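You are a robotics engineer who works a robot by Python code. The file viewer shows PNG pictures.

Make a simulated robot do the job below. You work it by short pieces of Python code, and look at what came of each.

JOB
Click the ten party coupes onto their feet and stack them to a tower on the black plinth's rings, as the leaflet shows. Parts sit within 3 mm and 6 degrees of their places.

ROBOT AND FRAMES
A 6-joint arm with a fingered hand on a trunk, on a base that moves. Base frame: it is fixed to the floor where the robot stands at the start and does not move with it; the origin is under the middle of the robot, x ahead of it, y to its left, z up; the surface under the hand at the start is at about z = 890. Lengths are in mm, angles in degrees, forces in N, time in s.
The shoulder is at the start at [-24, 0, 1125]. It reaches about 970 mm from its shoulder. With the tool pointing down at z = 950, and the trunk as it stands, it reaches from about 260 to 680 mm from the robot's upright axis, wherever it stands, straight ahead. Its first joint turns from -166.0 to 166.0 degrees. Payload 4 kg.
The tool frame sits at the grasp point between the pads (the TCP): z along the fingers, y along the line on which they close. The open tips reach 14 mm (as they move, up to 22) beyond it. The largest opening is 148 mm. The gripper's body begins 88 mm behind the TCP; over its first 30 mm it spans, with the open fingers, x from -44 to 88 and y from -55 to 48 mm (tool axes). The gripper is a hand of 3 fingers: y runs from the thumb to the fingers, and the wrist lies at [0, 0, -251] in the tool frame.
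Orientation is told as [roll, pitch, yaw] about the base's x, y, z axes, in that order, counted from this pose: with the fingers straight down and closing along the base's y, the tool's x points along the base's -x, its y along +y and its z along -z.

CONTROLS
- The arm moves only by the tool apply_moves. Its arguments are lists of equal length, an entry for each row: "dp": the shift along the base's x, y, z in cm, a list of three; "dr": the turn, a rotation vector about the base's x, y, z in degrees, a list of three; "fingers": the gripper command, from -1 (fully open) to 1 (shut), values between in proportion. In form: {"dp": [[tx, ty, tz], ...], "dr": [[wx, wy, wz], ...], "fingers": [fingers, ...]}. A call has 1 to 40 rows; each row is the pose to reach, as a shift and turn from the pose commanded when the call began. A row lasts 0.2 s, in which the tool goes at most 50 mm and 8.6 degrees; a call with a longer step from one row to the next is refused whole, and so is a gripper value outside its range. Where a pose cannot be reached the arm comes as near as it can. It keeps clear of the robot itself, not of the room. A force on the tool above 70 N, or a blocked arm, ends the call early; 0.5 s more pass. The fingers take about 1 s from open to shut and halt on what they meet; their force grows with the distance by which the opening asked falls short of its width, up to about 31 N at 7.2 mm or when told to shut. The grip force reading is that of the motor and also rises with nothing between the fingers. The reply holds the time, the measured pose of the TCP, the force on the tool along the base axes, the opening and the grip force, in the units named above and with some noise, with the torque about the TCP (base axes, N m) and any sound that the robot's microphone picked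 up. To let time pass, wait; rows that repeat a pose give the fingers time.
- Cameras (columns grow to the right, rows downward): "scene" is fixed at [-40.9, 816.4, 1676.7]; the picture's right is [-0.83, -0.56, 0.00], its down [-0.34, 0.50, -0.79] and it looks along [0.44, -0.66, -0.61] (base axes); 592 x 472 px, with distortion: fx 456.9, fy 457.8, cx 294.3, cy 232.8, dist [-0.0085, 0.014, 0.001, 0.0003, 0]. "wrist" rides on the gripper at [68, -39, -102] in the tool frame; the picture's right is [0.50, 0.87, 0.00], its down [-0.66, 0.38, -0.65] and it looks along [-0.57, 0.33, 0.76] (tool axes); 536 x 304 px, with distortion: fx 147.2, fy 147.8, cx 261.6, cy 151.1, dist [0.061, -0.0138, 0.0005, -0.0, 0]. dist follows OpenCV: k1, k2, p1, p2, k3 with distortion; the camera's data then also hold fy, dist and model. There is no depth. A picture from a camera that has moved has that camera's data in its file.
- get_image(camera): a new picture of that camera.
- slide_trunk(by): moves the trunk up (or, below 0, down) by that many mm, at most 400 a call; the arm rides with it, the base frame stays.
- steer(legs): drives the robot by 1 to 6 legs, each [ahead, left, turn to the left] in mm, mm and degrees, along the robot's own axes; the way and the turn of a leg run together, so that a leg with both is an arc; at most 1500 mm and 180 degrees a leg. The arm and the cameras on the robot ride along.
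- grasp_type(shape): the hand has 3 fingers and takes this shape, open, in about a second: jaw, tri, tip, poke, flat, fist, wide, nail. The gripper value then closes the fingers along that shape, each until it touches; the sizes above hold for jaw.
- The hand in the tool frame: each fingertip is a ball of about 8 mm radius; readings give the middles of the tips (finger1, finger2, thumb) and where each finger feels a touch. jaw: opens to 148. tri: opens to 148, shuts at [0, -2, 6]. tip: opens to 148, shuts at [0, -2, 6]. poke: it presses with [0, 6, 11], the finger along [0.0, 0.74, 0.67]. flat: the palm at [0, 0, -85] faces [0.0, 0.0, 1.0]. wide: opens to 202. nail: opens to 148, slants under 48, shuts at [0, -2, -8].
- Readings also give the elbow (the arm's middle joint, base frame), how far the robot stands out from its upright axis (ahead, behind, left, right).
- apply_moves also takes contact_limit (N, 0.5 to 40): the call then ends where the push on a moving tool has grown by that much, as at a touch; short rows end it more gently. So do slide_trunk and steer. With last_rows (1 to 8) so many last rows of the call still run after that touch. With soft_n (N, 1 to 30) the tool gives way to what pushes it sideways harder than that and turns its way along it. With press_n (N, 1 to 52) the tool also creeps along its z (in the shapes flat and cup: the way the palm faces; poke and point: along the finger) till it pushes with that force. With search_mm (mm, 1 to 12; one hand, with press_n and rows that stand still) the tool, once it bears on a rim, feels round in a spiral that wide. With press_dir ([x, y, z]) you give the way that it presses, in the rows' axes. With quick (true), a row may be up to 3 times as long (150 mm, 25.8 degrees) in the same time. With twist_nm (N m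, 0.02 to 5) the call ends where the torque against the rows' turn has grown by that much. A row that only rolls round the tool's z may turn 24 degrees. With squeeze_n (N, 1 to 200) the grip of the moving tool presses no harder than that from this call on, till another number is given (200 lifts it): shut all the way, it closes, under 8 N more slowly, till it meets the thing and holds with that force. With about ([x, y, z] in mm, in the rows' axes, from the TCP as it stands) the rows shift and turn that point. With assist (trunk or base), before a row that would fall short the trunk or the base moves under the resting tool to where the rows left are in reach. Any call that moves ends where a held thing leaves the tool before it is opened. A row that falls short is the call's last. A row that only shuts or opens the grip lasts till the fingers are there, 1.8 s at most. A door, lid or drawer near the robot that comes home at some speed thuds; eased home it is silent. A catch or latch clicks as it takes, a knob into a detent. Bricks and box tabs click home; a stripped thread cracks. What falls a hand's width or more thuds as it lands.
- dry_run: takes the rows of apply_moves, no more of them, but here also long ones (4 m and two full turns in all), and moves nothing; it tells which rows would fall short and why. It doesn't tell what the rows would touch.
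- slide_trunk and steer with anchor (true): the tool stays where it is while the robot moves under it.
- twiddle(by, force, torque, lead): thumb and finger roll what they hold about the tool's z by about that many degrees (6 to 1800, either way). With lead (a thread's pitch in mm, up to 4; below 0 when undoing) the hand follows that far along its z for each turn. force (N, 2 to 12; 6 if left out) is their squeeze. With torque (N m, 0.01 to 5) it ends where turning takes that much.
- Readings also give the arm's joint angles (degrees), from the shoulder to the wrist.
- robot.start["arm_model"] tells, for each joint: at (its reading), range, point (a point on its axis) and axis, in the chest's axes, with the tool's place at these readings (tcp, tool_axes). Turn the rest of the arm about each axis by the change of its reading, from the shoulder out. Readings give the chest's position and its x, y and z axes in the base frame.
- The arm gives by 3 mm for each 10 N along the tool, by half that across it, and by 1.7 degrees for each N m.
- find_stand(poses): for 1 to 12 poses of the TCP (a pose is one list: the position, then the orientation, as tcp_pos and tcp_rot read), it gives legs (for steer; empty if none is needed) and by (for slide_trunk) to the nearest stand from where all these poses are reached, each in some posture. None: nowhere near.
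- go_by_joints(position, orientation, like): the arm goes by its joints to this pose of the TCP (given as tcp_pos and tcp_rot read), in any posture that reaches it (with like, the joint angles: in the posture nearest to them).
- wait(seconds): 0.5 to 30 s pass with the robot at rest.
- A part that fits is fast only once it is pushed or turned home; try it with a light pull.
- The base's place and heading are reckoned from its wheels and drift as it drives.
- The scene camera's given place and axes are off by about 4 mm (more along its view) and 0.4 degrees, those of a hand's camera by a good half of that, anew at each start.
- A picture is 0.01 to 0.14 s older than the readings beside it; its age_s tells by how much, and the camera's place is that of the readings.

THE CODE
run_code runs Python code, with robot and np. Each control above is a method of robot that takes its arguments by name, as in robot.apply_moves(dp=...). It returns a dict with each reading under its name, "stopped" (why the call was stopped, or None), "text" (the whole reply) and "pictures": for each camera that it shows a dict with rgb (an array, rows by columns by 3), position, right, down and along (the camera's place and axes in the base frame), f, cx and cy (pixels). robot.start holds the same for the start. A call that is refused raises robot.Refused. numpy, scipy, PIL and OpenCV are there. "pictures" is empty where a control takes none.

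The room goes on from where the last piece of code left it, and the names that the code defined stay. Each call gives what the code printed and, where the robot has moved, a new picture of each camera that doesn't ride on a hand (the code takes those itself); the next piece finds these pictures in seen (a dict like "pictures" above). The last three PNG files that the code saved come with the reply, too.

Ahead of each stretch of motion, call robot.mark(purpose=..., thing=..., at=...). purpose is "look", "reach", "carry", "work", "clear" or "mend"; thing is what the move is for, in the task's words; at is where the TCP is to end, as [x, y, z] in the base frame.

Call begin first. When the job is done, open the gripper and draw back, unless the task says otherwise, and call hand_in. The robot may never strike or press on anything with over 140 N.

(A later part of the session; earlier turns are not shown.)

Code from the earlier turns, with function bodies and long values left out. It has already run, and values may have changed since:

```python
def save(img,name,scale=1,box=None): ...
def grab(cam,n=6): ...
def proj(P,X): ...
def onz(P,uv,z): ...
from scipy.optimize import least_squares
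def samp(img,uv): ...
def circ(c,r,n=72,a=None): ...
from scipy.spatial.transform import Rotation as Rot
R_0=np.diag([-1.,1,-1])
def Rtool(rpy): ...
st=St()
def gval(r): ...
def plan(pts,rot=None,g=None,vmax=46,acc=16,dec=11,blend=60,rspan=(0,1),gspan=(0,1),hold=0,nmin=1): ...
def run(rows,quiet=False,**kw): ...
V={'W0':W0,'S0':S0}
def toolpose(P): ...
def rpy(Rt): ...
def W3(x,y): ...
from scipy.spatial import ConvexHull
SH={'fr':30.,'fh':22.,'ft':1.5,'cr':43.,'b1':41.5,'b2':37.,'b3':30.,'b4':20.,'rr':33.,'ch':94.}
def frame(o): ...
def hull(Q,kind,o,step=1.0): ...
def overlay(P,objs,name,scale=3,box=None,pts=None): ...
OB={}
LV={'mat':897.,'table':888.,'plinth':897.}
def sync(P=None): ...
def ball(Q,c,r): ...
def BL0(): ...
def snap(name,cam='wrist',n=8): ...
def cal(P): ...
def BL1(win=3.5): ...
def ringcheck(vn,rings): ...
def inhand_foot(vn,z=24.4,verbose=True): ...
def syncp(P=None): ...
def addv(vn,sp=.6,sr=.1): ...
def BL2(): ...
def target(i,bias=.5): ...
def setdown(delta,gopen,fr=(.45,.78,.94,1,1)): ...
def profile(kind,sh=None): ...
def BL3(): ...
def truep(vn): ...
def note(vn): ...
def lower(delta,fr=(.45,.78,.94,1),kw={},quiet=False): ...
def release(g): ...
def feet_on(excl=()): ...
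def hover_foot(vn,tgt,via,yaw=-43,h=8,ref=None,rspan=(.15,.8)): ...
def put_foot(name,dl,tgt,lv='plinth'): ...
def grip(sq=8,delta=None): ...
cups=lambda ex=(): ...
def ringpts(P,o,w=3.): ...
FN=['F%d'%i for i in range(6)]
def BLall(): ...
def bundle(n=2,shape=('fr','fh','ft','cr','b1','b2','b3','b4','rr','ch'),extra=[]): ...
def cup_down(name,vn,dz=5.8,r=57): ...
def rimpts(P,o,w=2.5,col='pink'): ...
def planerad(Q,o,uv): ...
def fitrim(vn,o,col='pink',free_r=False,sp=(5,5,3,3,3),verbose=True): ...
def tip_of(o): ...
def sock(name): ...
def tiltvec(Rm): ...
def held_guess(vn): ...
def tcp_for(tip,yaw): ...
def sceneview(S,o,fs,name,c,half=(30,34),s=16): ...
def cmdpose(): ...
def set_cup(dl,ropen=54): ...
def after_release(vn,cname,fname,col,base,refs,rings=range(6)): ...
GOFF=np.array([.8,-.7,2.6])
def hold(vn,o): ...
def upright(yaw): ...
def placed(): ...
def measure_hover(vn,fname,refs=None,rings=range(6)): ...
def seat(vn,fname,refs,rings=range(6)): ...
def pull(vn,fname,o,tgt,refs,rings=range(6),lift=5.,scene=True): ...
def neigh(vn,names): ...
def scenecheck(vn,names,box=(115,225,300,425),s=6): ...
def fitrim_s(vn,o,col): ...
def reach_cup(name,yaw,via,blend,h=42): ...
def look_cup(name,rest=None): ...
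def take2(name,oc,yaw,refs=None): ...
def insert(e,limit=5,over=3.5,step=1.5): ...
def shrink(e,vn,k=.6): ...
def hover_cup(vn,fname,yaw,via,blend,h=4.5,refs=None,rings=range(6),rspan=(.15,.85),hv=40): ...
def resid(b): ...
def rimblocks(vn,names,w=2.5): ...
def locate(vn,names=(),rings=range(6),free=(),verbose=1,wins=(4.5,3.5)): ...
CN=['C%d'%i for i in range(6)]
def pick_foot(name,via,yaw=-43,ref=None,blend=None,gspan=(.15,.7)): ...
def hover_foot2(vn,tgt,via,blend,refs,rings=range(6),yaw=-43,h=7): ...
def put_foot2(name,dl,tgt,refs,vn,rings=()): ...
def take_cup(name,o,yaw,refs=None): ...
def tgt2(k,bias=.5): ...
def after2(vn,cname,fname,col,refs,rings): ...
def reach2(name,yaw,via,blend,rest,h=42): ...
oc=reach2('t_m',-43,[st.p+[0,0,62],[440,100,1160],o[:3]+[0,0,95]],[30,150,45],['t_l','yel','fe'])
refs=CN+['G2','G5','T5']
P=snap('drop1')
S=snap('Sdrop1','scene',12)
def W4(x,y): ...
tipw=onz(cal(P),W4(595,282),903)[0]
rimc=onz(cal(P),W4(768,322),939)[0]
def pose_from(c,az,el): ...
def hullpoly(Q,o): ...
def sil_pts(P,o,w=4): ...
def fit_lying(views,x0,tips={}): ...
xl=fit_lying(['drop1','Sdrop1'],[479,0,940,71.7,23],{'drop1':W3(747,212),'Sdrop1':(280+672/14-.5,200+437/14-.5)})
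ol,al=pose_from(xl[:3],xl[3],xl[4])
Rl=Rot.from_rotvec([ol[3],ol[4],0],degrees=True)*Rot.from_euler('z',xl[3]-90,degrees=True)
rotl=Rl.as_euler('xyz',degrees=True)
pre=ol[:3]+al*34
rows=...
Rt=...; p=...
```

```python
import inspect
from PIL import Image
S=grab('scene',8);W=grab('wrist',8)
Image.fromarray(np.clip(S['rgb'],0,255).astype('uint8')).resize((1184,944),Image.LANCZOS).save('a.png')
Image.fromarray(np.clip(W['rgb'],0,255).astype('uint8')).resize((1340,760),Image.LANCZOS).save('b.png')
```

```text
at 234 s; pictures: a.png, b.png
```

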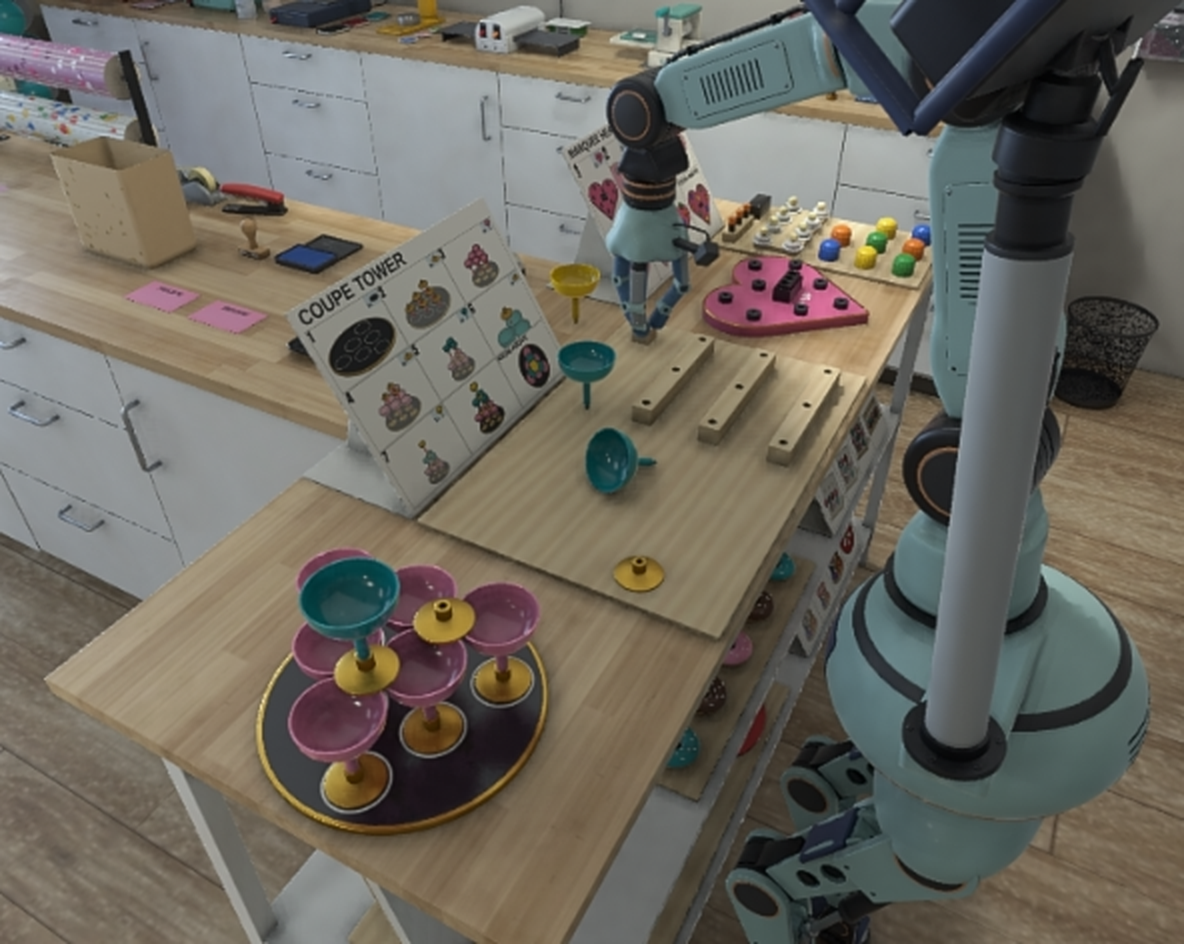

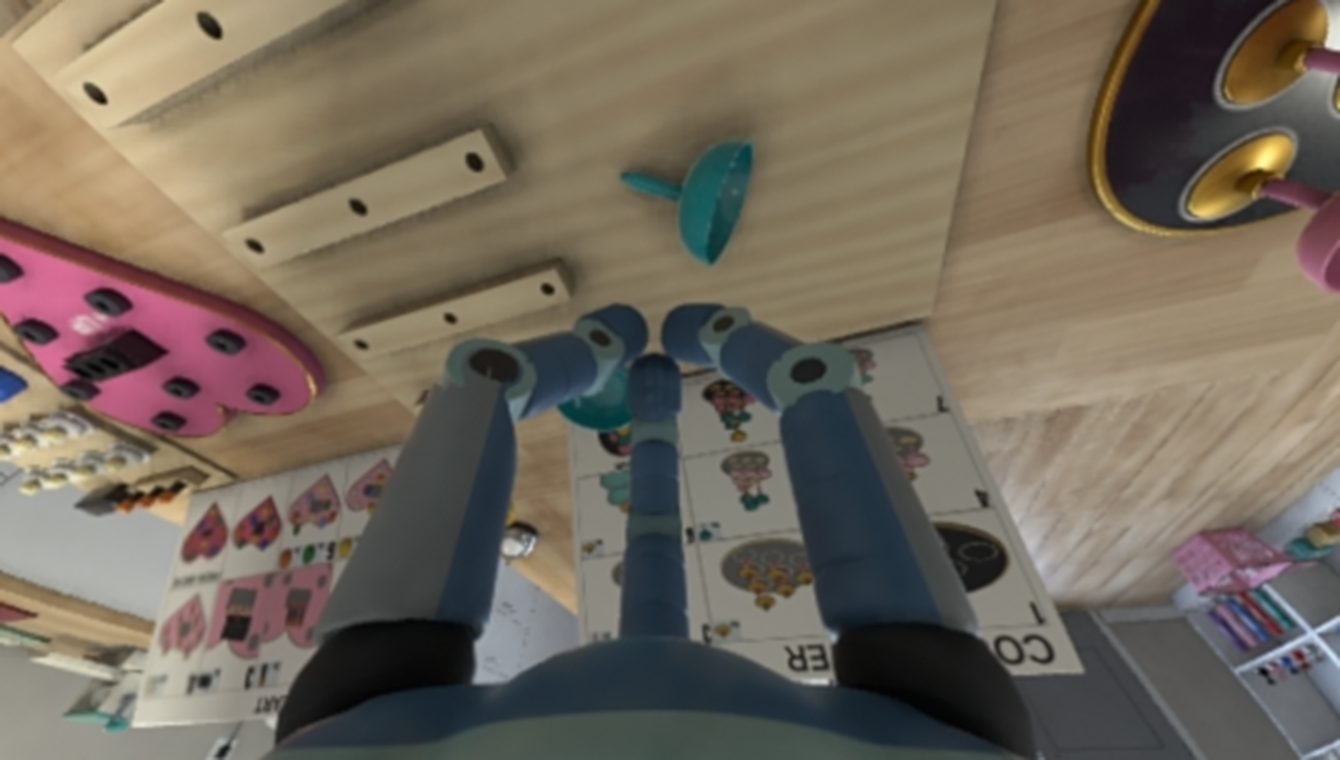

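```python
d=robot.dry_run(**rows);print(d['text'])
print(np.array(rows['dp'])*10+st.p);print(np.array(rows['dr']).round(1),rows['fingers'])
print(pre,ol,al,rotl,xl)
print(st.last['text'])
print({k:OB[k]['o'].round(1).tolist() for k in OB})
```

```text
every row is in reach
fingertips at the last pose, as now bent (base frame): [[485.0, 27.0, 949.0], [502.0, 20.0, 949.0], [491.0, 18.0, 964.0]]
[[ 460.72486318  -50.6377698  1132.85876266]
 [ 462.07386318  -44.5637698  1123.41076266]
 [ 464.28286318  -34.9427698  1108.39776266]
 [ 466.92986318  -25.1927698  1092.91976266]
 [ 470.06486318  -15.6427698  1077.40776266]
 [ 473.83786318   -6.3697698  1061.87076266]
 [ 478.38886318    2.5462302  1046.33376266]
 [ 483.92586318   10.9732302  1030.84576266]
 [ 489.41286318   18.5972302  1014.94576266]
 [ 493.17986318   23.8302302   997.65276266]
 [ 494.96486318   26.3102302   979.82376266]
 [ 495.15386318   26.5732302   966.89276266]
 [ 495.15386318   26.5732302   959.12876266]
 [ 495.15386318   26.5732302   956.54076266]]
[[ -1.7   1.1   0.5]
 [ -5.7   3.8   1.8]
 [-12.1   8.    3.8]
 [-18.6  12.3   5.9]
 [-25.2  16.7   8. ]
 [-31.8  21.   10. ]
 [-38.4  25.4  12.1]
 [-44.9  29.7  14.2]
 [-51.5  34.1  16.3]
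 [-54.6  36.1  17.3]
 [-54.6  36.1  17.3]
 [-54.6  36.1  17.3]
 [-54.6  36.1  17.3]
 [-54.6  36.1  17.3]] [0.9488, 0.8243, 0.6267, 0.4233, 0.22, 0.0166, -0.1867, -0.3514, -0.3514, -0.3514, -0.3514, -0.3514, -0.3514, -0.3514]
[495.15413445  26.57350108 956.54117929] [482.97319087  -1.86411794 942.43705089 -60.20130377  25.7865711 ] [0.35826305 0.83640056 0.41482731] [-65.49155842   0.         -23.18734275] [482.97319087  -1.86411794 942.43705089  66.81265725  24.50844158]
time_s: 232.6
tcp_pos: [460.1, -51.7, 1137.1]
tcp_rot: [-0.3, -0.6, -42.9]
contact_force: [-0.1, -0.2, -0.3]
wrist_torque: [-0.02, -0.02, 0.02]
grip_width: 36.8
gripper_force: 0.1
shape: jaw
fingertips: [[22.2, 13.4, 5.7], [-22.2, 12.4, 6.0], [0.3, -28.9, 5.3]]
joint angles: [5.9, -0.4, 0.0, 106.6, 0.3, 66.0, -52.9]
elbow: [128.1, -15.7, 1491.4]
joints allow a turn about the tool's z of: [220.0, -120.0]
trunk travel left (down, up): [-275.0, 42.0]
robot x, y, heading: [67.5, -8.2, -0.2]
stands out: [456.0, 278.0, 350.0, 260.0]
chest position: [15.2, -10.7, 1128.7]
chest axes: [[0.9912, -0.0006, -0.1322], [0.0007, 1.0, 0.0004], [0.1321, -0.0005, 0.9912]]
heard: thud
stopped in row 11: the held thing left the tool; the commanded pose is now the measured one
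{'fa': [305.7, -77.6, 900.6, -0.0, 0.0], 'fb': [337.5, 22.0, 900.5, -0.0, 0.0], 'fc': [425.1, 30.1, 900.5, -0.0, 0.0], 'fd': [525.6, 31.2, 900.6, -0.0, 0.0], 'fe': [355.7, 119.4, 900.5, -0.0, -0.0], 'ff': [323.8, 226.6, 891.7, -0.0, -0.0], 'fg': [459.0, 271.9, 900.1, 0.6, -0.8], 'fh': [565.4, 256.7, 891.6, 0.0, -0.0], 'fi': [328.2, 322.2, 897.3, 5.0, -8.6], 't_r': [310.3, -187.3, 993.8, -0.6, -0.2], 'p_r2': [319.7, -291.4, 993.7, -0.5, -0.3], 'p_r3': [329.6, -396.1, 993.7, 0.2, 0.2], 'p_m': [414.9, -178.0, 993.7, -0.3, -0.1], 't_m': [424.9, -282.4, 993.8, -0.2, -0.0], 'p_m3': [434.4, -386.9, 993.7, -0.4, 0.2], 't_l': [607.4, -141.2, 993.8, -0.4, 0.4], 'p_l': [555.2, -281.6, 993.8, 0.0, 0.2], 'p_f': [584.8, -412.4, 992.8, -0.4, -0.0], 'yel': [781.0, -364.0, 984.8, 0.4, 0.5], 'fa_h': [306.5, -78.4, 900.7, 0.1, 0.3], 'F5': [437.3, 510.3, 900.3, 0.0, 0.0], 'F4': [415.2, 423.8, 900.1, 0.0, 0.0], 'F2': [393.5, 335.3, 900.3, 0.0, 0.0], 'F1': [480.3, 361.2, 900.2, 0.0, 0.0], 'F0': [565.5, 386.4, 900.3, 0.0, 0.0], 'F3': [501.1, 448.1, 900.2, 0.0, 0.0], 'fj': [405.0, 436.6, 900.3, -0.0, -0.0], 'C0': [565.5, 386.4, 1004.8, 0.0, 0.0], 'C1': [480.3, 361.2, 1004.8, 0.0, 0.0], 'C3': [501.1, 448.1, 1004.8, 0.0, 0.0], 'C4': [415.2, 423.8, 1004.8, 0.0, 0.0], 'C5': [437.3, 510.3, 1004.8, 0.0, 0.0], 'C2': [393.5, 335.3, 1004.8, 0.0, 0.0], 'G0': [514.9, 399.2, 1005.2, 0.0, 0.0], 'G5': [449.6, 460.3, 1005.2, 0.0, 0.0], 'G2': [429.9, 373.0, 1005.2, 0.0, 0.0], 'T5': [449.6, 460.3, 1109.1, 0.0, 0.0]}
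at 234 s; pictures: scene
```

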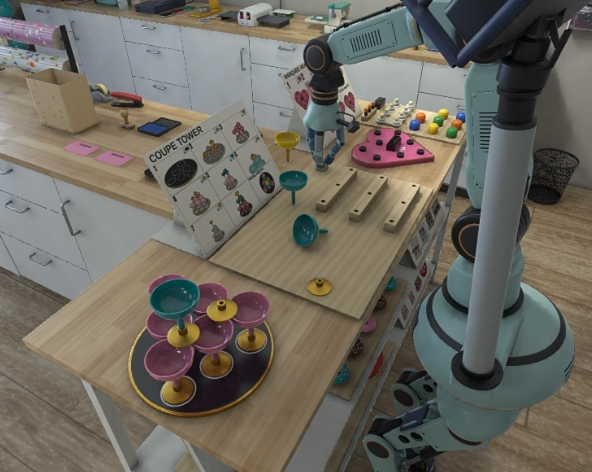

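```python
robot.mark(purpose='mend',thing='fallen teal coupe',at=[483,-2,943])
r=run(rows,contact_limit=None) if False else run(rows)
print(r['text'])
P=snap('ly_h');S=snap('Sly_h','scene',12)
Image.fromarray(np.clip(P['rgb'],0,255).astype('uint8')).resize((1340,760),Image.LANCZOS).save('c.png')
addv('ly_h',.8,.1)
overlay(P,[('cup',ol)],'a.png',4,(100,0,430,260))
u=proj(cal(S),ol[:3])[0].astype(int);overlay(S,[('cup',ol)],'b.png',8,(u[0]-60,u[1]-50,u[0]+50,u[1]+50))
note('ly_h')
```

```text
t 236.7 tcp [496.0, 27.4, 955.7] [-65.5, -0.1, -23.6] F [-0.1, -0.2, 0.1] T [-0.03, 0.01, 0.02] w 98.6 0.0 tips [[49.9, 29.0, 6.2], [-50.4, 29.1, 6.8], [-0.6, -57.6, 6.2]] base [67.5, -8.0, -0.2] stop None
   > joints allow a turn about the tool's z of: [190.0, -140.0]
   cmd [495.2  26.6 956.5] err [ 0.8  0.8 -0.8]
time_s: 236.7
tcp_pos: [496.0, 27.4, 955.7]
tcp_rot: [-65.5, -0.1, -23.6]
contact_force: [-0.1, -0.2, 0.1]
wrist_torque: [-0.03, 0.01, 0.02]
grip_width: 98.6
gripper_force: 0.0
shape: jaw
fingertips: [[49.9, 29.0, 6.2], [-50.4, 29.1, 6.8], [-0.6, -57.6, 6.2]]
joint angles: [-24.4, 51.0, 0.0, 80.4, -40.0, 99.4, -24.9]
elbow: [356.6, 118.0, 1292.6]
joints allow a turn about the tool's z of: [190.0, -140.0]
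trunk travel left (down, up): [-275.0, 42.0]
robot x, y, heading: [67.5, -8.0, -0.2]
stands out: [582.0, 278.0, 351.0, 260.0]
chest position: [15.3, -10.1, 1128.7]
chest axes: [[0.9912, -0.0008, -0.1322], [0.0008, 1.0, 0.0], [0.1322, -0.0001, 0.9912]]
ly_h cmd [495.2  26.6 956.5] true-cmd [ 1.02 -0.27 -0.77] cam-cmd [ 1.02 -0.27 -0.77] rpy [-65.42  -0.14 -23.24] [-65.49  -0.15 -23.57]
at 237 s; pictures: scene, c.png, a.png, b.png
```

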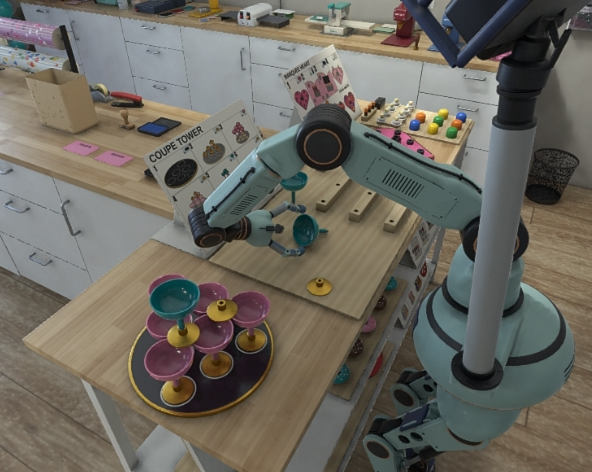

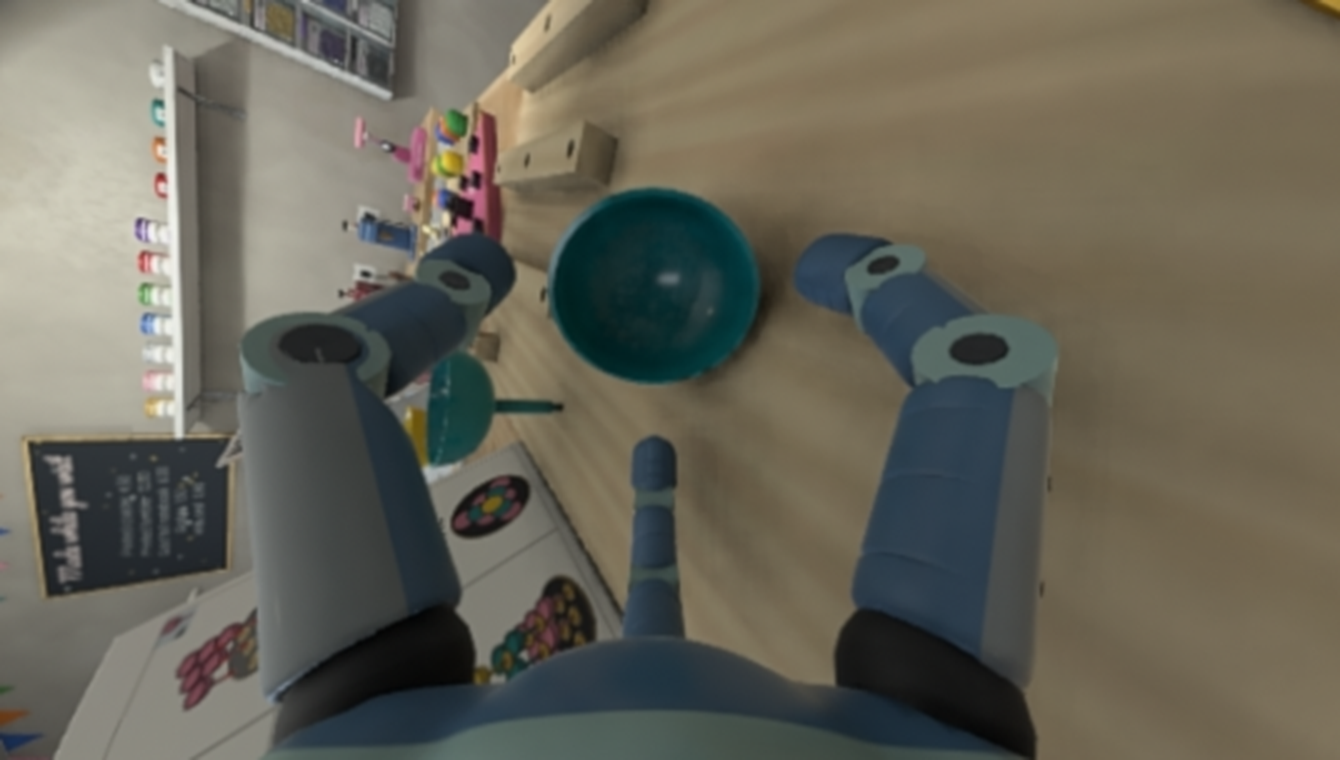

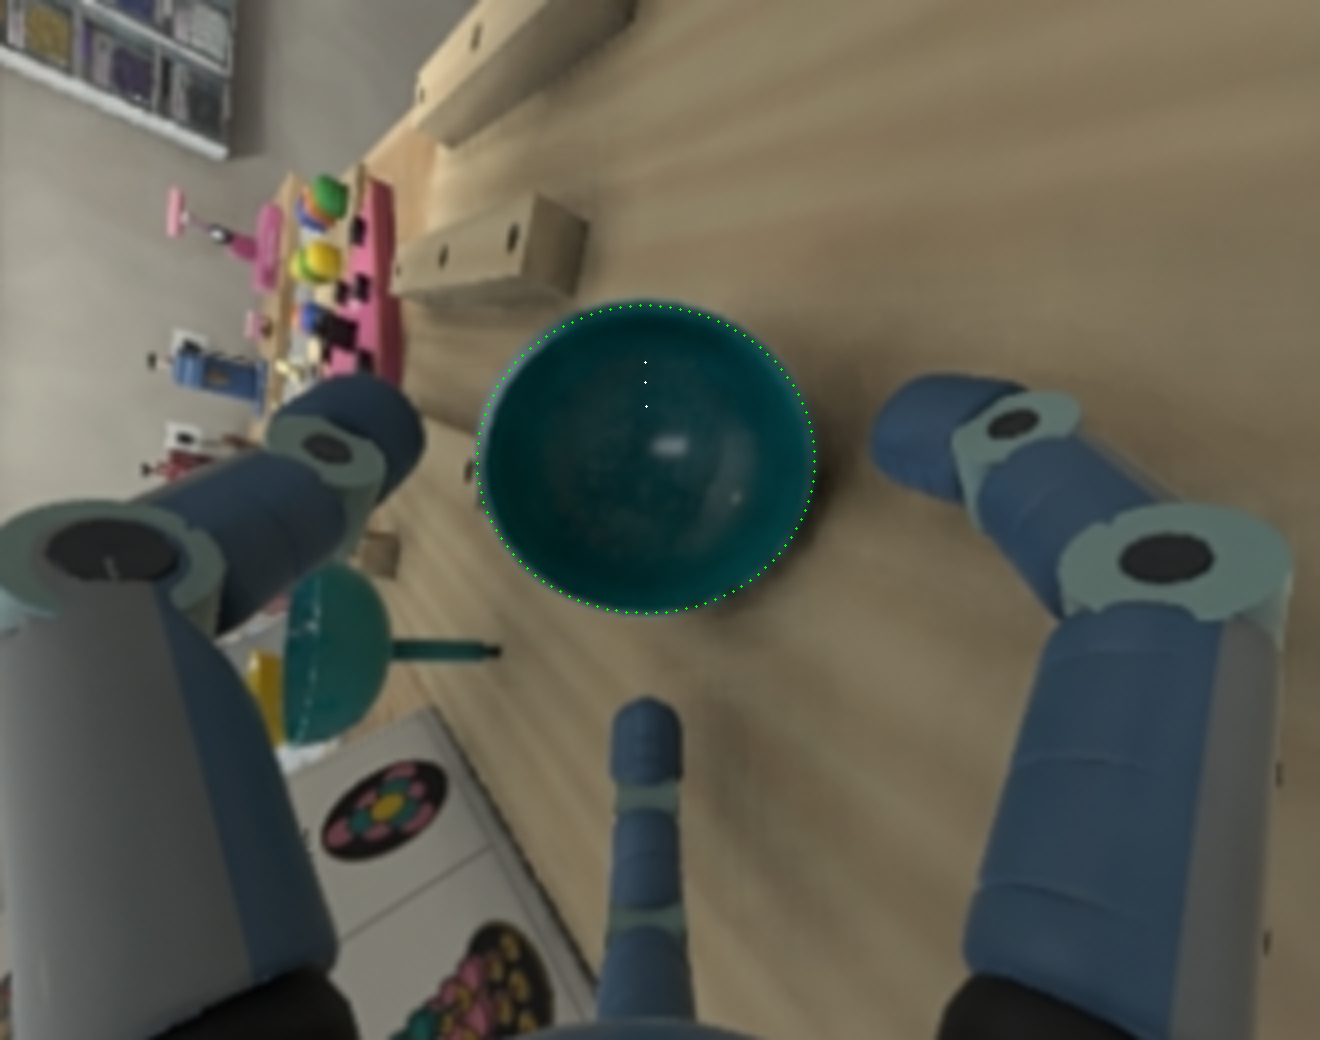

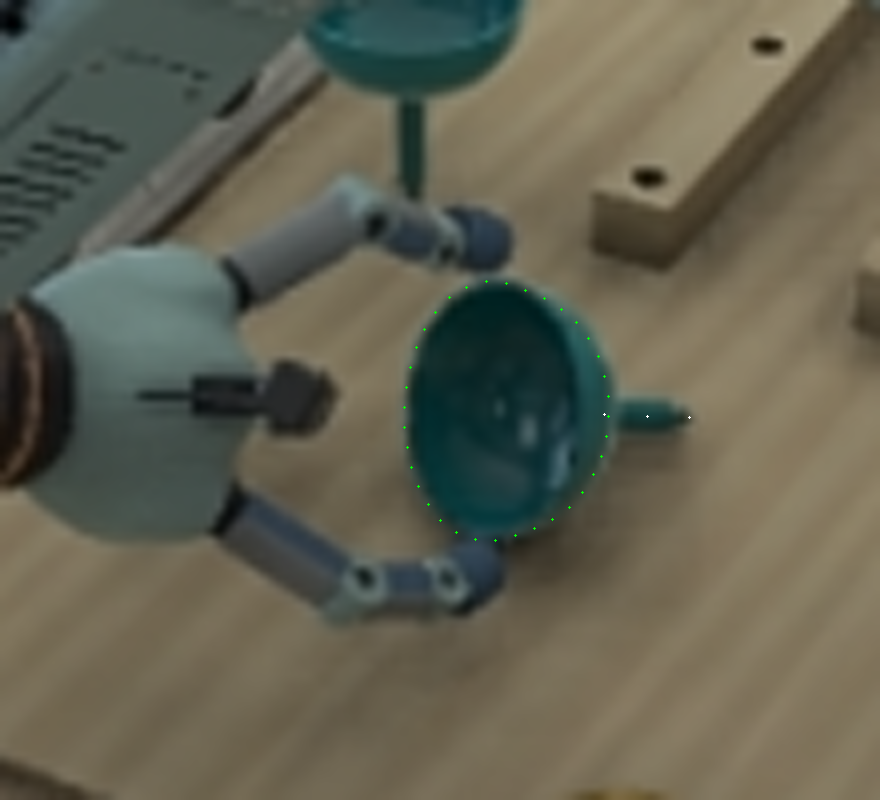

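```python
print([k for k in V if k.startswith('S')][-6:],[k for k in V if not k.startswith('S')][-6:])
x1=fit_lying(['ly_h'],xl)
x2=fit_lying(['ly_h','Sly_h'],xl)
for x in (x1,x2):
    o,a=pose_from(x[:3],x[3],x[4]);p,Rt=toolpose(cal(V['ly_h']));print('in tool',(Rt.T@(o[:3]-p)).round(2),(Rt.T@a).round(3),'tip',(o[:3]-a*93.2).round(1))
o=fitrim('ly_h',ol,'teal');print((Rt.T@(o[:3]-p)).round(2),(Rt.T@frame(o)[:,2]).round(3))
S=V['Sly_h'];o,a=pose_from(x2[:3],x2[3],x2[4])
u=proj(cal(S),ol[:3])[0].astype(int);overlay(S,[('cup',o)],'b.png',16,(u[0]-20,u[1]-25,u[0]+35,u[1]+25))
overlay(V['ly_h'],[('cup',o)],'a.png',8,(200,60,325,170))
```

```text
['St5b', 'St5c', 'S7', 'St0a', 'Sdrop1', 'Sly_h'] ['t5d', 't_m_h', 't_m_g', 't0a', 'drop1', 'ly_h']
[482.46  -3.06 941.05  68.52  24.6 ] {'ly_h': 251} 0.17 [-0.8 -1.  -0.8 -0.8 -1.8 -4.4]
[482.52  -2.86 941.3   67.78  24.51] {'ly_h': 251, 'Sly_h': 77} 0.19 [-0.4 -0.4 -0.6 -0.6 -1.  -3.6]
in tool [ 0.35  0.65 35.66] [ 0.027 -0.001 -1.   ] tip [451.4 -81.9 902.3]
in tool [ 0.37  0.51 35.37] [ 0.015  0.001 -1.   ] tip [450.5 -81.4 902.6]
rim ly_h [482.58  -1.   943.46 -61.1   20.65] 40.47 141 0.168
[ 1.05 -0.73 32.9 ] [ 0.071 -0.017 -0.997]
at 237 s; pictures: b.png, a.png
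```

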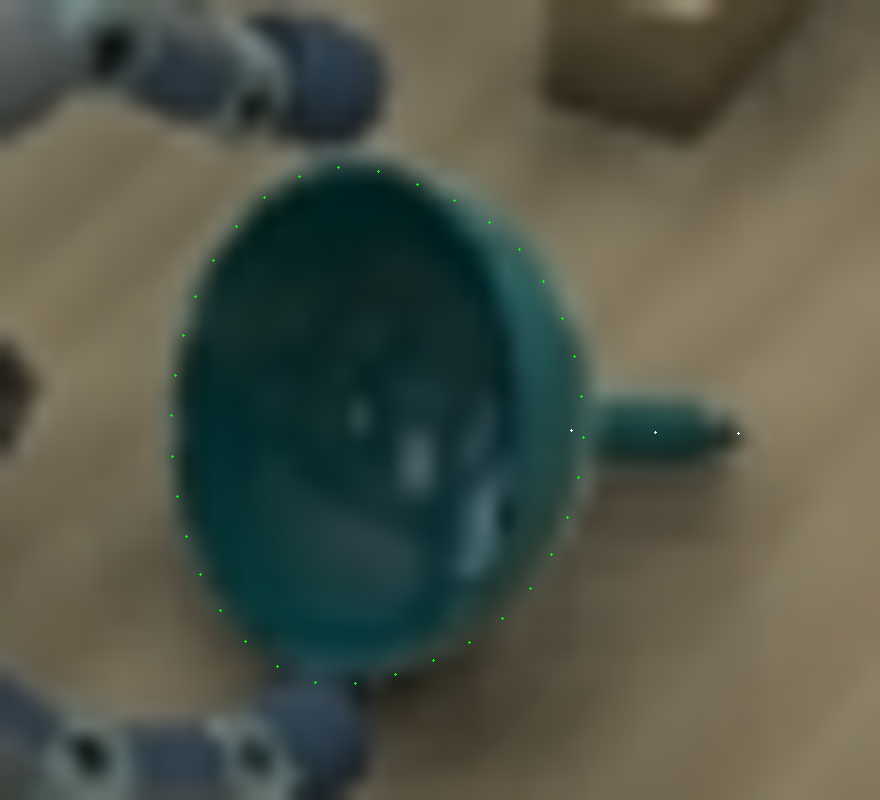

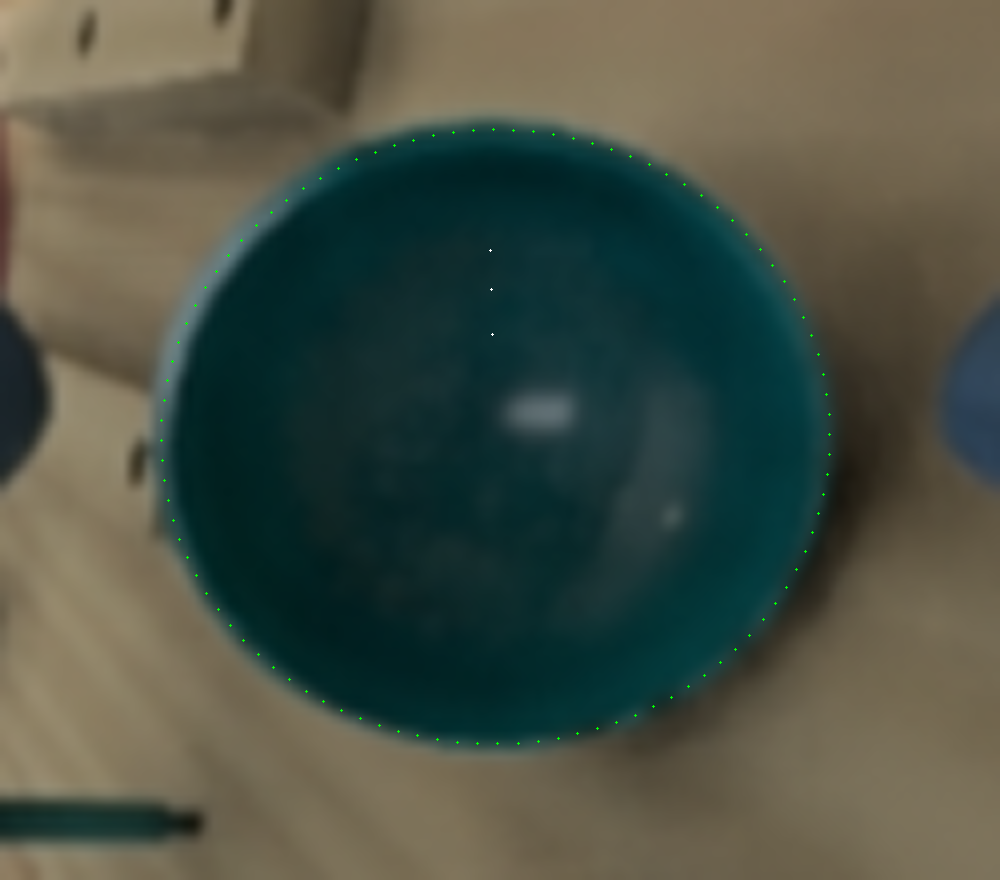

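```python
GOFF[2]=1.2
p,Rt=toolpose(cal(V['ly_h']))
dl=Rt@np.array([0,-.4,32.0]);print(dl)
robot.mark(purpose='mend',thing='fallen teal coupe',at=(st.p+dl).round(0).tolist())
rot=(Rot.from_euler('z',1.3,degrees=True)*st.R).as_euler('xyz',degrees=True)
rows=plan([st.p+dl],rot=rot,g=gval(56),gspan=(0,.7),acc=9,dec=6,vmax=20,hold=1)
rows['dp'].append(rows['dp'][-1]);rows['dr'].append(rows['dr'][-1]);rows['fingers'].append(1)
print(robot.dry_run(**rows)['text'])
r=run(rows,squeeze_n=12)
print(r['text'])
P=snap('ly_g');S=snap('Sly_g','scene',12);addv('ly_g',.8,.1);note('ly_g')
p,Rt=toolpose(cal(P))
og,_=pose_from(p+Rt@[.8,-.7,1.2],67.9,24.5)
o=fitrim('ly_g',og,'teal');print((Rt.T@(o[:3]-p)).round(2),(Rt.T@frame(o)[:,2]).round(3))
overlay(P,[('cup',o)],'a.png',4,(100,0,430,260))
u=proj(cal(S),ol[:3])[0].astype(int);overlay(S,[('cup',o)],'b.png',12,(u[0]-35,u[1]-35,u[0]+35,u[1]+35))
```

```text
[-11.52029889 -26.90500234 -12.94463441]
every row is in reach
fingertips at the last pose, as now bent (base frame): [[440.0, 25.0, 914.0], [533.0, -12.0, 914.0], [473.0, -27.0, 994.0]]
t 238.9 tcp [483.2, 0.5, 943.4] [-65.5, 0.0, -22.3] F [0.0, -0.7, -0.5] T [-0.02, -0.01, -0.02] w 79.3 11.8 tips [[41.5, 24.0, 5.9], [-40.5, 22.8, 6.4], [-0.7, -47.1, 6.3]] base [67.5, -8.0, -0.2] stop None
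   > mean force: [-0.03, -0.11, 0.13]
   > touch: [[36.8, 22.5, 5.3], [-35.9, 20.0, 5.8], [-0.4, -41.6, 5.3]]
   > joints allow a turn about the tool's z of: [190.0, -140.0]
   cmd [483.6  -0.3 943.6] err [-0.4  0.8 -0.2]
time_s: 238.9
tcp_pos: [483.2, 0.5, 943.4]
tcp_rot: [-65.5, 0.0, -22.3]
contact_force: [0.0, -0.7, -0.5]
mean force: [-0.03, -0.11, 0.13]
wrist_torque: [-0.02, -0.01, -0.02]
grip_width: 79.3
gripper_force: 11.8
shape: jaw
fingertips: [[41.5, 24.0, 5.9], [-40.5, 22.8, 6.4], [-0.7, -47.1, 6.3]]
touch: [[36.8, 22.5, 5.3], [-35.9, 20.0, 5.8], [-0.4, -41.6, 5.3]]
joint angles: [-22.7, 49.4, 0.0, 86.7, -42.0, 94.6, -23.4]
elbow: [353.4, 111.6, 1304.6]
joints allow a turn about the tool's z of: [190.0, -140.0]
trunk travel left (down, up): [-275.0, 42.0]
robot x, y, heading: [67.5, -8.0, -0.2]
stands out: [565.0, 278.0, 351.0, 260.0]
chest position: [15.3, -10.1, 1128.7]
chest axes: [[0.9912, -0.0008, -0.1322], [0.0008, 1.0, 0.0], [0.1322, -0.0001, 0.9912]]
ly_g cmd [483.6  -0.3 943.6] true-cmd [ 1.   -0.3   0.02] cam-cmd [ 1.   -0.3   0.02] rpy [-65.45  -0.06 -22.08] [-65.51  -0.07 -22.41]
rim ly_g [483.19  -1.9  943.53 -63.37  20.12] 40.47 123 0.201
[0.15 0.1  1.68] [ 0.071  0.017 -0.997]
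at 239 s; pictures: scene, a.png, b.png
```

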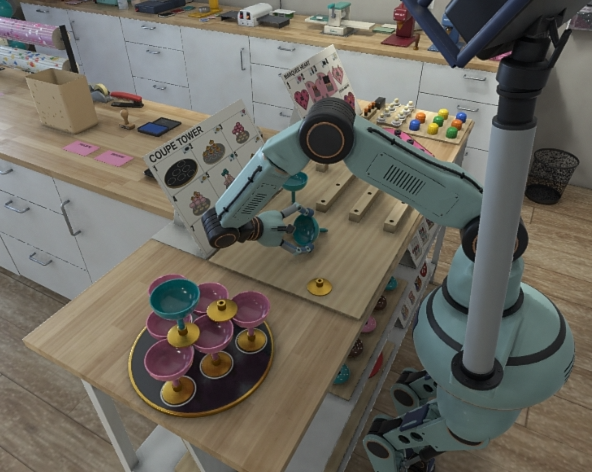

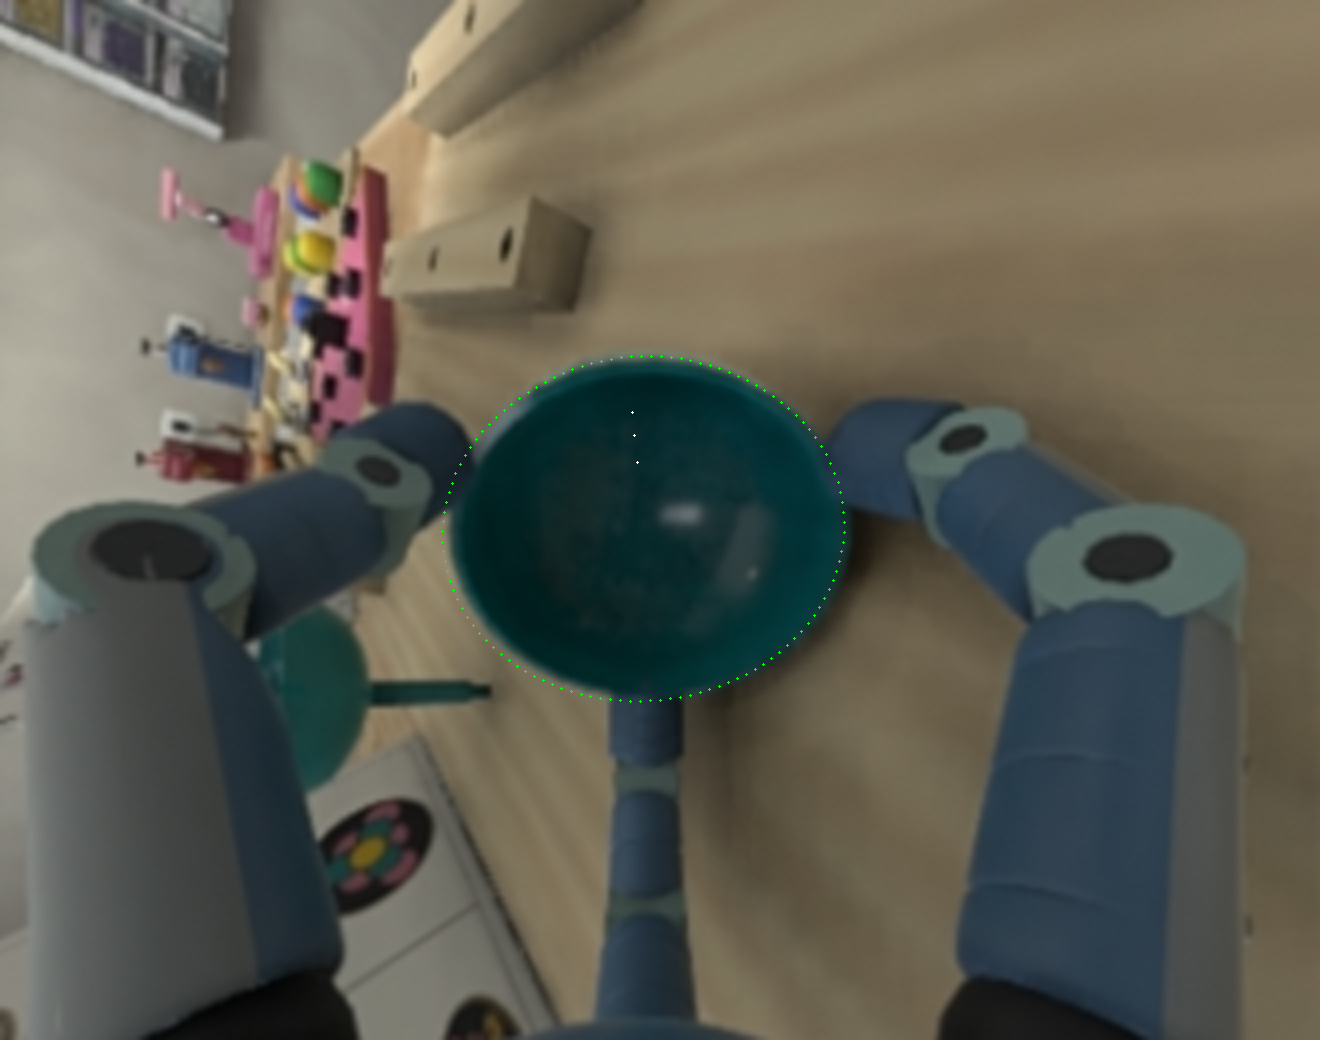

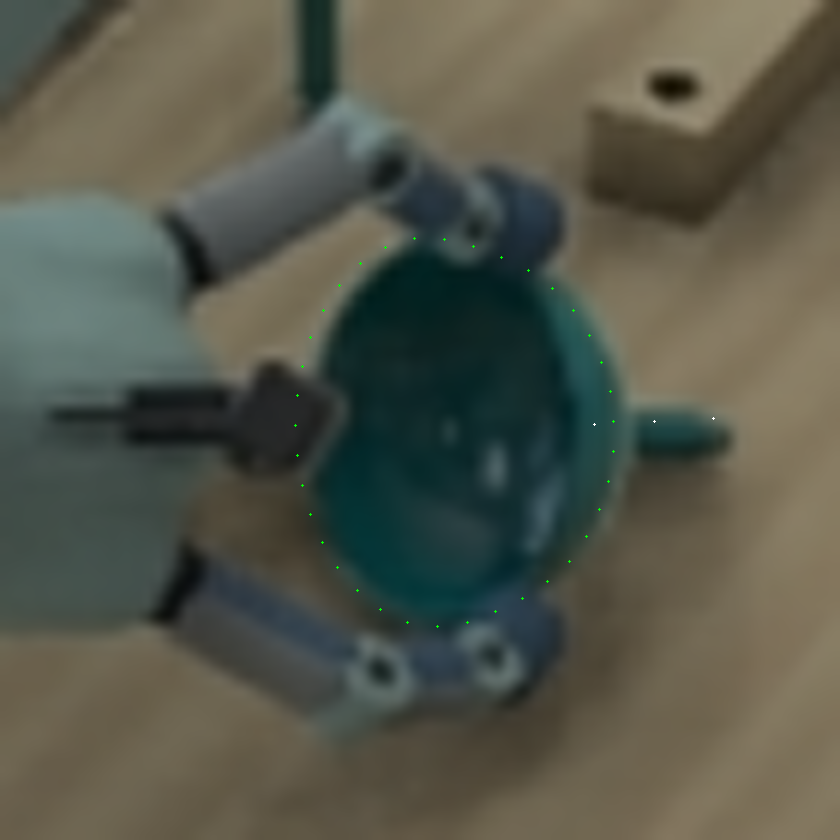

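```python
for vn in [k for k in V if k.endswith('_g') and k[0] in 'ptl']:
    rd=V[vn]['read'];print(vn,rd.get('grip_width'),np.array(rd['fingertips'])[:,2],np.array(rd['touch'])[:,2] if 'touch' in rd else None)
def outer_pts(P,o,w=3.5):
    Q=cal(P);p,n=hull(Q,'cup',o);s=np.arange(-w,w+.01,.2);c=samp(P['rgbf'],p[:,None]+s[None,:,None]*n[:,None]).clip(0,255)
    f=c[...,0];a=f[:,:4].mean(1);b=f[:,-4:].mean(1);ok=(b-a>25)&(a<25)
    mid=(a+b)/2;x=s[0]+.2*((f<mid[:,None]).sum(1)-.5)
    return (p+x[:,None]*n)[ok]
P=V['ly_g'];p,Rt=toolpose(cal(P))
def pose_tool(P,t):
    p,Rt=toolpose(cal(P));a=Rt@np.array([t[3],t[4],-1.]);a/=np.linalg.norm(a);k=np.cross([0,0,1.],a);nk=np.linalg.norm(k)
    k=k/nk*np.degrees(np.arccos(a[2])) if nk>1e-9 else k
    return np.r_[p+Rt@t[:3],k[:2]]
for vn in ['ly_g','t_r_g','t_m_g','t5d']:
    if vn not in V: continue
    P=V[vn];t=np.array([.8,-.7,2.5,0,0])
    for w in (4,3):
        E=outer_pts(P,pose_tool(P,t),w)
        def f(t):
            eq=hullpoly(cal(P),pose_tool(P,t));return np.r_[(E@eq[:,:2].T+eq[:,2]).max(1),t[3:]*10]
        s=least_squares(f,t,loss='soft_l1',f_scale=.4,diff_step=1e-4,x_scale=[1,1,1,.02,.02]);t=s.x
    print(vn,len(E),t.round(3),np.median(np.abs(s.fun)).round(2))
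    if vn=='ly_g': tl=t.copy()
o=pose_tool(V['ly_g'],tl)
overlay(V['ly_g'],[('cup',o)],'a.png',8,(200,75,325,190))
S=V['Sly_g'];u=proj(cal(S),ol[:3])[0].astype(int);overlay(S,[('cup',o)],'b.png',12,(u[0]-35,u[1]-35,u[0]+35,u[1]+35))
```

```text
p_l_g 78.7 [6.1 5.6 6.6] [6.7 6.2 5.7]
p_f_g 79.6 [6.4 6.3 6.2] [6.2 5.3 6. ]
p_r3_g 78.2 [5.8 6.2 5.2] [6.4 5.1 6.2]
p_r2_g 78.5 [6.  5.2 6. ] [6.  5.8 6.1]
p_m3_g 78.5 [5.7 5.5 5.7] [6.1 6.  5.7]
t_r_g 79.0 [6.4 5.9 6.4] [6.7 6.6 6.4]
t_m_g 79.9 [6.  6.1 6.1] [6.4 6.2 6.4]
ly_g 79.3 [5.9 6.4 6.3] [5.3 5.8 5.3]
ly_g 214 [-0.366  0.989  3.553  0.036 -0.019] 0.15
t_r_g 141 [-0.396  0.     5.746  0.024 -0.028] 0.13
t_m_g 252 [-2.216  0.578  7.392  0.008 -0.013] 0.36
t5d 268 [-3.511  1.395  5.473 -0.024  0.015] 0.25
at 239 s; pictures: a.png, b.png
```

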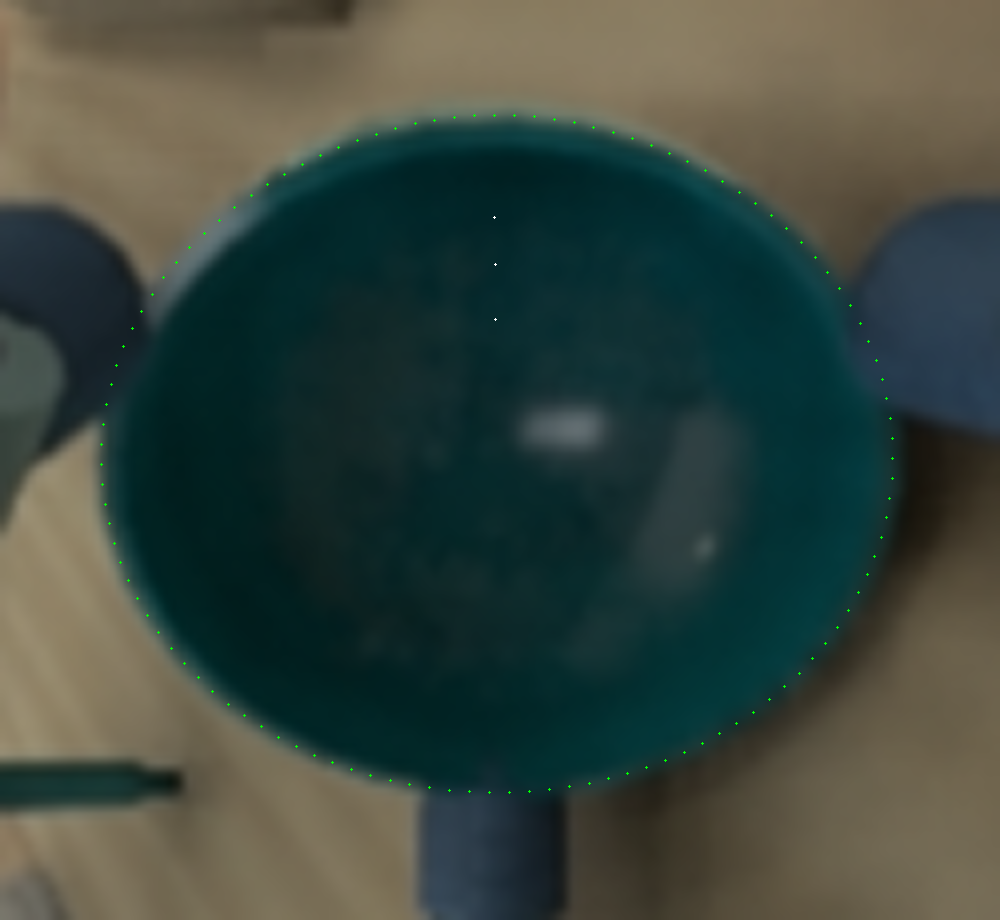

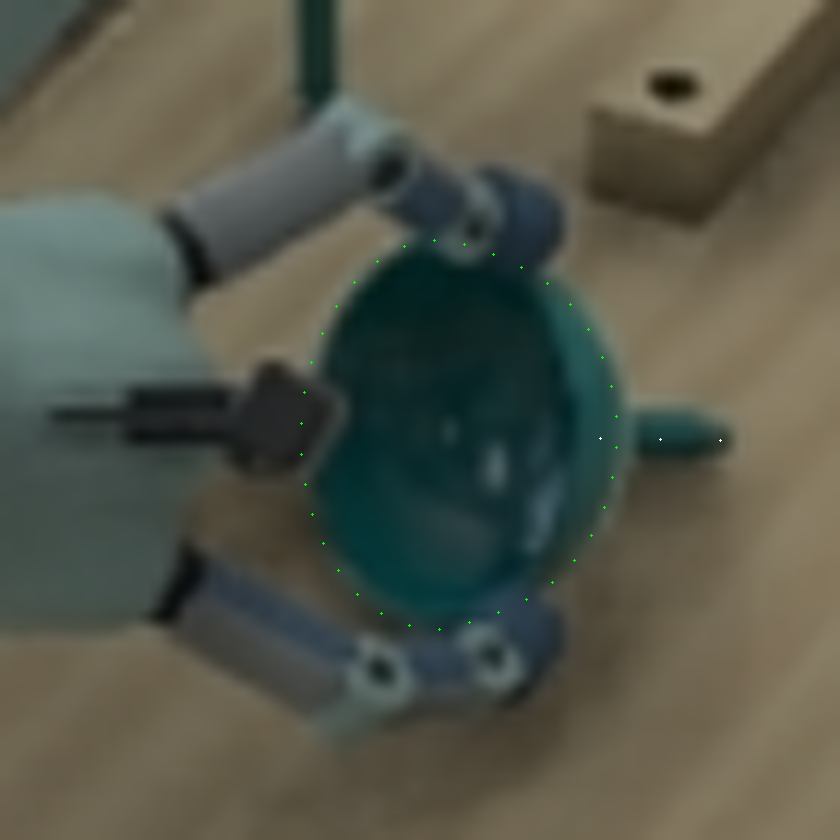

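```python
st.col='teal'
robot.mark(purpose='carry',thing='teal coupe',at=[515,399,1124])
rows=plan([st.p+[0,3,45],[492,70,1150],[512,320,1170]],rot=-43,rspan=(.06,.62),blend=[25,70],acc=7,dec=9,vmax=36)
Pp=np.array(rows['dp'])*10+st.p
for p_,dr in zip(Pp,rows['dr']):
    Rr=(Rot.from_rotvec(dr,degrees=True)*st.R).as_matrix()@Rtool([0,0,0]);print(p_.round(0),'tip',(p_+Rr[:,2]*94.5).round(0),'wrist',(p_-Rr[:,2]*251).round(0))
print(robot.dry_run(**rows)['text'])
```

```text
[484.  -0. 948.] tip [452. -80. 908.] wrist [ 569.  212. 1052.]
[484.   1. 957.] tip [452. -79. 918.] wrist [ 569.  213. 1061.]
[484.   2. 973.] tip [452. -78. 933.] wrist [ 569.  213. 1078.]
[484.   6. 993.] tip [452. -69. 946.] wrist [ 569.  206. 1120.]
[ 485.   15. 1018.] tip [454. -54. 961.] wrist [ 568.  198. 1170.]
[ 487.   26. 1045.] tip [457. -34. 979.] wrist [ 564.  188. 1221.]
[ 488.   38. 1072.] tip [462. -14. 998.] wrist [ 558.  176. 1270.]
[ 489.   50. 1099.] tip [ 467.    7. 1018.] wrist [ 549.  162. 1315.]
[ 491.   67. 1123.] tip [ 473.   34. 1036.] wrist [ 539.  152. 1354.]
[ 493.   89. 1141.] tip [ 481.   68. 1050.] wrist [ 527.  147. 1383.]
[ 496.  116. 1152.] tip [ 489.  105. 1058.] wrist [ 514.  146. 1400.]
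[ 498.  145. 1156.] tip [ 498.  145. 1062.] wrist [ 499.  147. 1407.]
[ 500.  174. 1158.] tip [ 500.  174. 1064.] wrist [ 500.  174. 1409.]
[ 503.  204. 1161.] tip [ 503.  204. 1066.] wrist [ 503.  204. 1412.]
[ 505.  233. 1163.] tip [ 505.  233. 1069.] wrist [ 505.  233. 1414.]
[ 507.  262. 1165.] tip [ 507.  262. 1071.] wrist [ 507.  262. 1416.]
[ 509.  287. 1167.] tip [ 509.  287. 1073.] wrist [ 509.  287. 1418.]
[ 511.  305. 1169.] tip [ 511.  305. 1074.] wrist [ 511.  305. 1420.]
[ 512.  316. 1170.] tip [ 512.  316. 1075.] wrist [ 512.  316. 1421.]
[ 512.  320. 1170.] tip [ 512.  320. 1075.] wrist [ 512.  320. 1421.]
every row is in reach
fingertips at the last pose, as now bent (base frame): [[498.0, 367.0, 1164.0], [558.0, 310.0, 1164.0], [479.0, 286.0, 1164.0]]
at 239 s; pictures: scene
```

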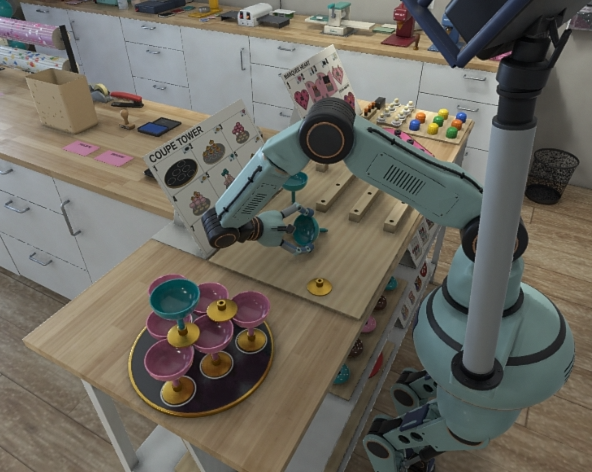

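```python
r=run(rows)
if not r['stopped']:
    refs=CN+['G0','G2','G5','T5']
    P=snap('t0b');P['occ']=[OB[k]['o'] for k in FN];locate('t0b',refs,rings=(),verbose=1);note('t0b')
    g=pose_tool(P,np.array([.8,-.5,1.,0,0]));o=fitrim('t0b',g,'teal');p,Rt=toolpose(cal(P))
    print((Rt.T@(o[:3]-p)).round(2),(Rt.T@frame(o)[:,2]).round(3))
    S=snap('St0b','scene',14)
    overlay(P,[('cup',o)]+[(OB[k]['kind'],OB[k]['o']) for k in refs],'a.png',4,(100,0,430,230))
    sceneview(S,o,[],'b.png',o[:3]-[0,0,45],half=(34,36),s=14)
```

```text
t 243.4 tcp [512.8, 320.8, 1169.3] [-0.3, 0.1, -43.2] F [0.7, -0.2, -0.3] T [-0.01, 0.0, 0.0] w 78.4 12.2 tips [[41.5, 24.0, 5.9], [-41.3, 23.8, 6.5], [0.3, -47.4, 6.0]] base [67.5, -8.0, -0.2] stop None
   > touch: [[37.1, 21.1, 5.9], [-35.6, 21.3, 5.8], [0.4, -42.0, 5.9]]
   > joints allow a turn about the tool's z of: [180.0, -160.0]
   cmd [ 512.  320. 1170.] err [ 0.8  0.8 -0.7]
v_t0b [ 1.01  1.56 -1.13  0.1  -0.1  -0.09] [0.25 0.18 0.16 0.04 0.04 0.04]
[('G0', 'si', 127, 0.09), ('G0', 'ho', 2, 0.25), ('G2', 'si', 84, 0.06), ('G5', 'si', 45, 0.07), ('C0', 'ri', 28, 0.21), ('C1', 'ri', 105, 0.23), ('C2', 'ri', 35, 0.05), ('C3', 'ri', 78, 0.13), ('C4', 'ri', 23, 0.07), ('T5', 'ri', 80, 0.09)]
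t0b cmd [ 512.  320. 1170.] true-cmd [0.45 1.   0.53] cam-cmd [-0.22  0.11 -1.34] rpy [ -0.39  -0.23 -43.  ] [ -0.29   0.03 -43.15]
rim t0b [ 511.53  321.77 1168.3    -1.22   -2.29] 40.47 165 0.13
[0.46 0.97 2.17] [ 0.04  -0.018 -0.999]
at 243 s; pictures: scene, a.png, b.png
```

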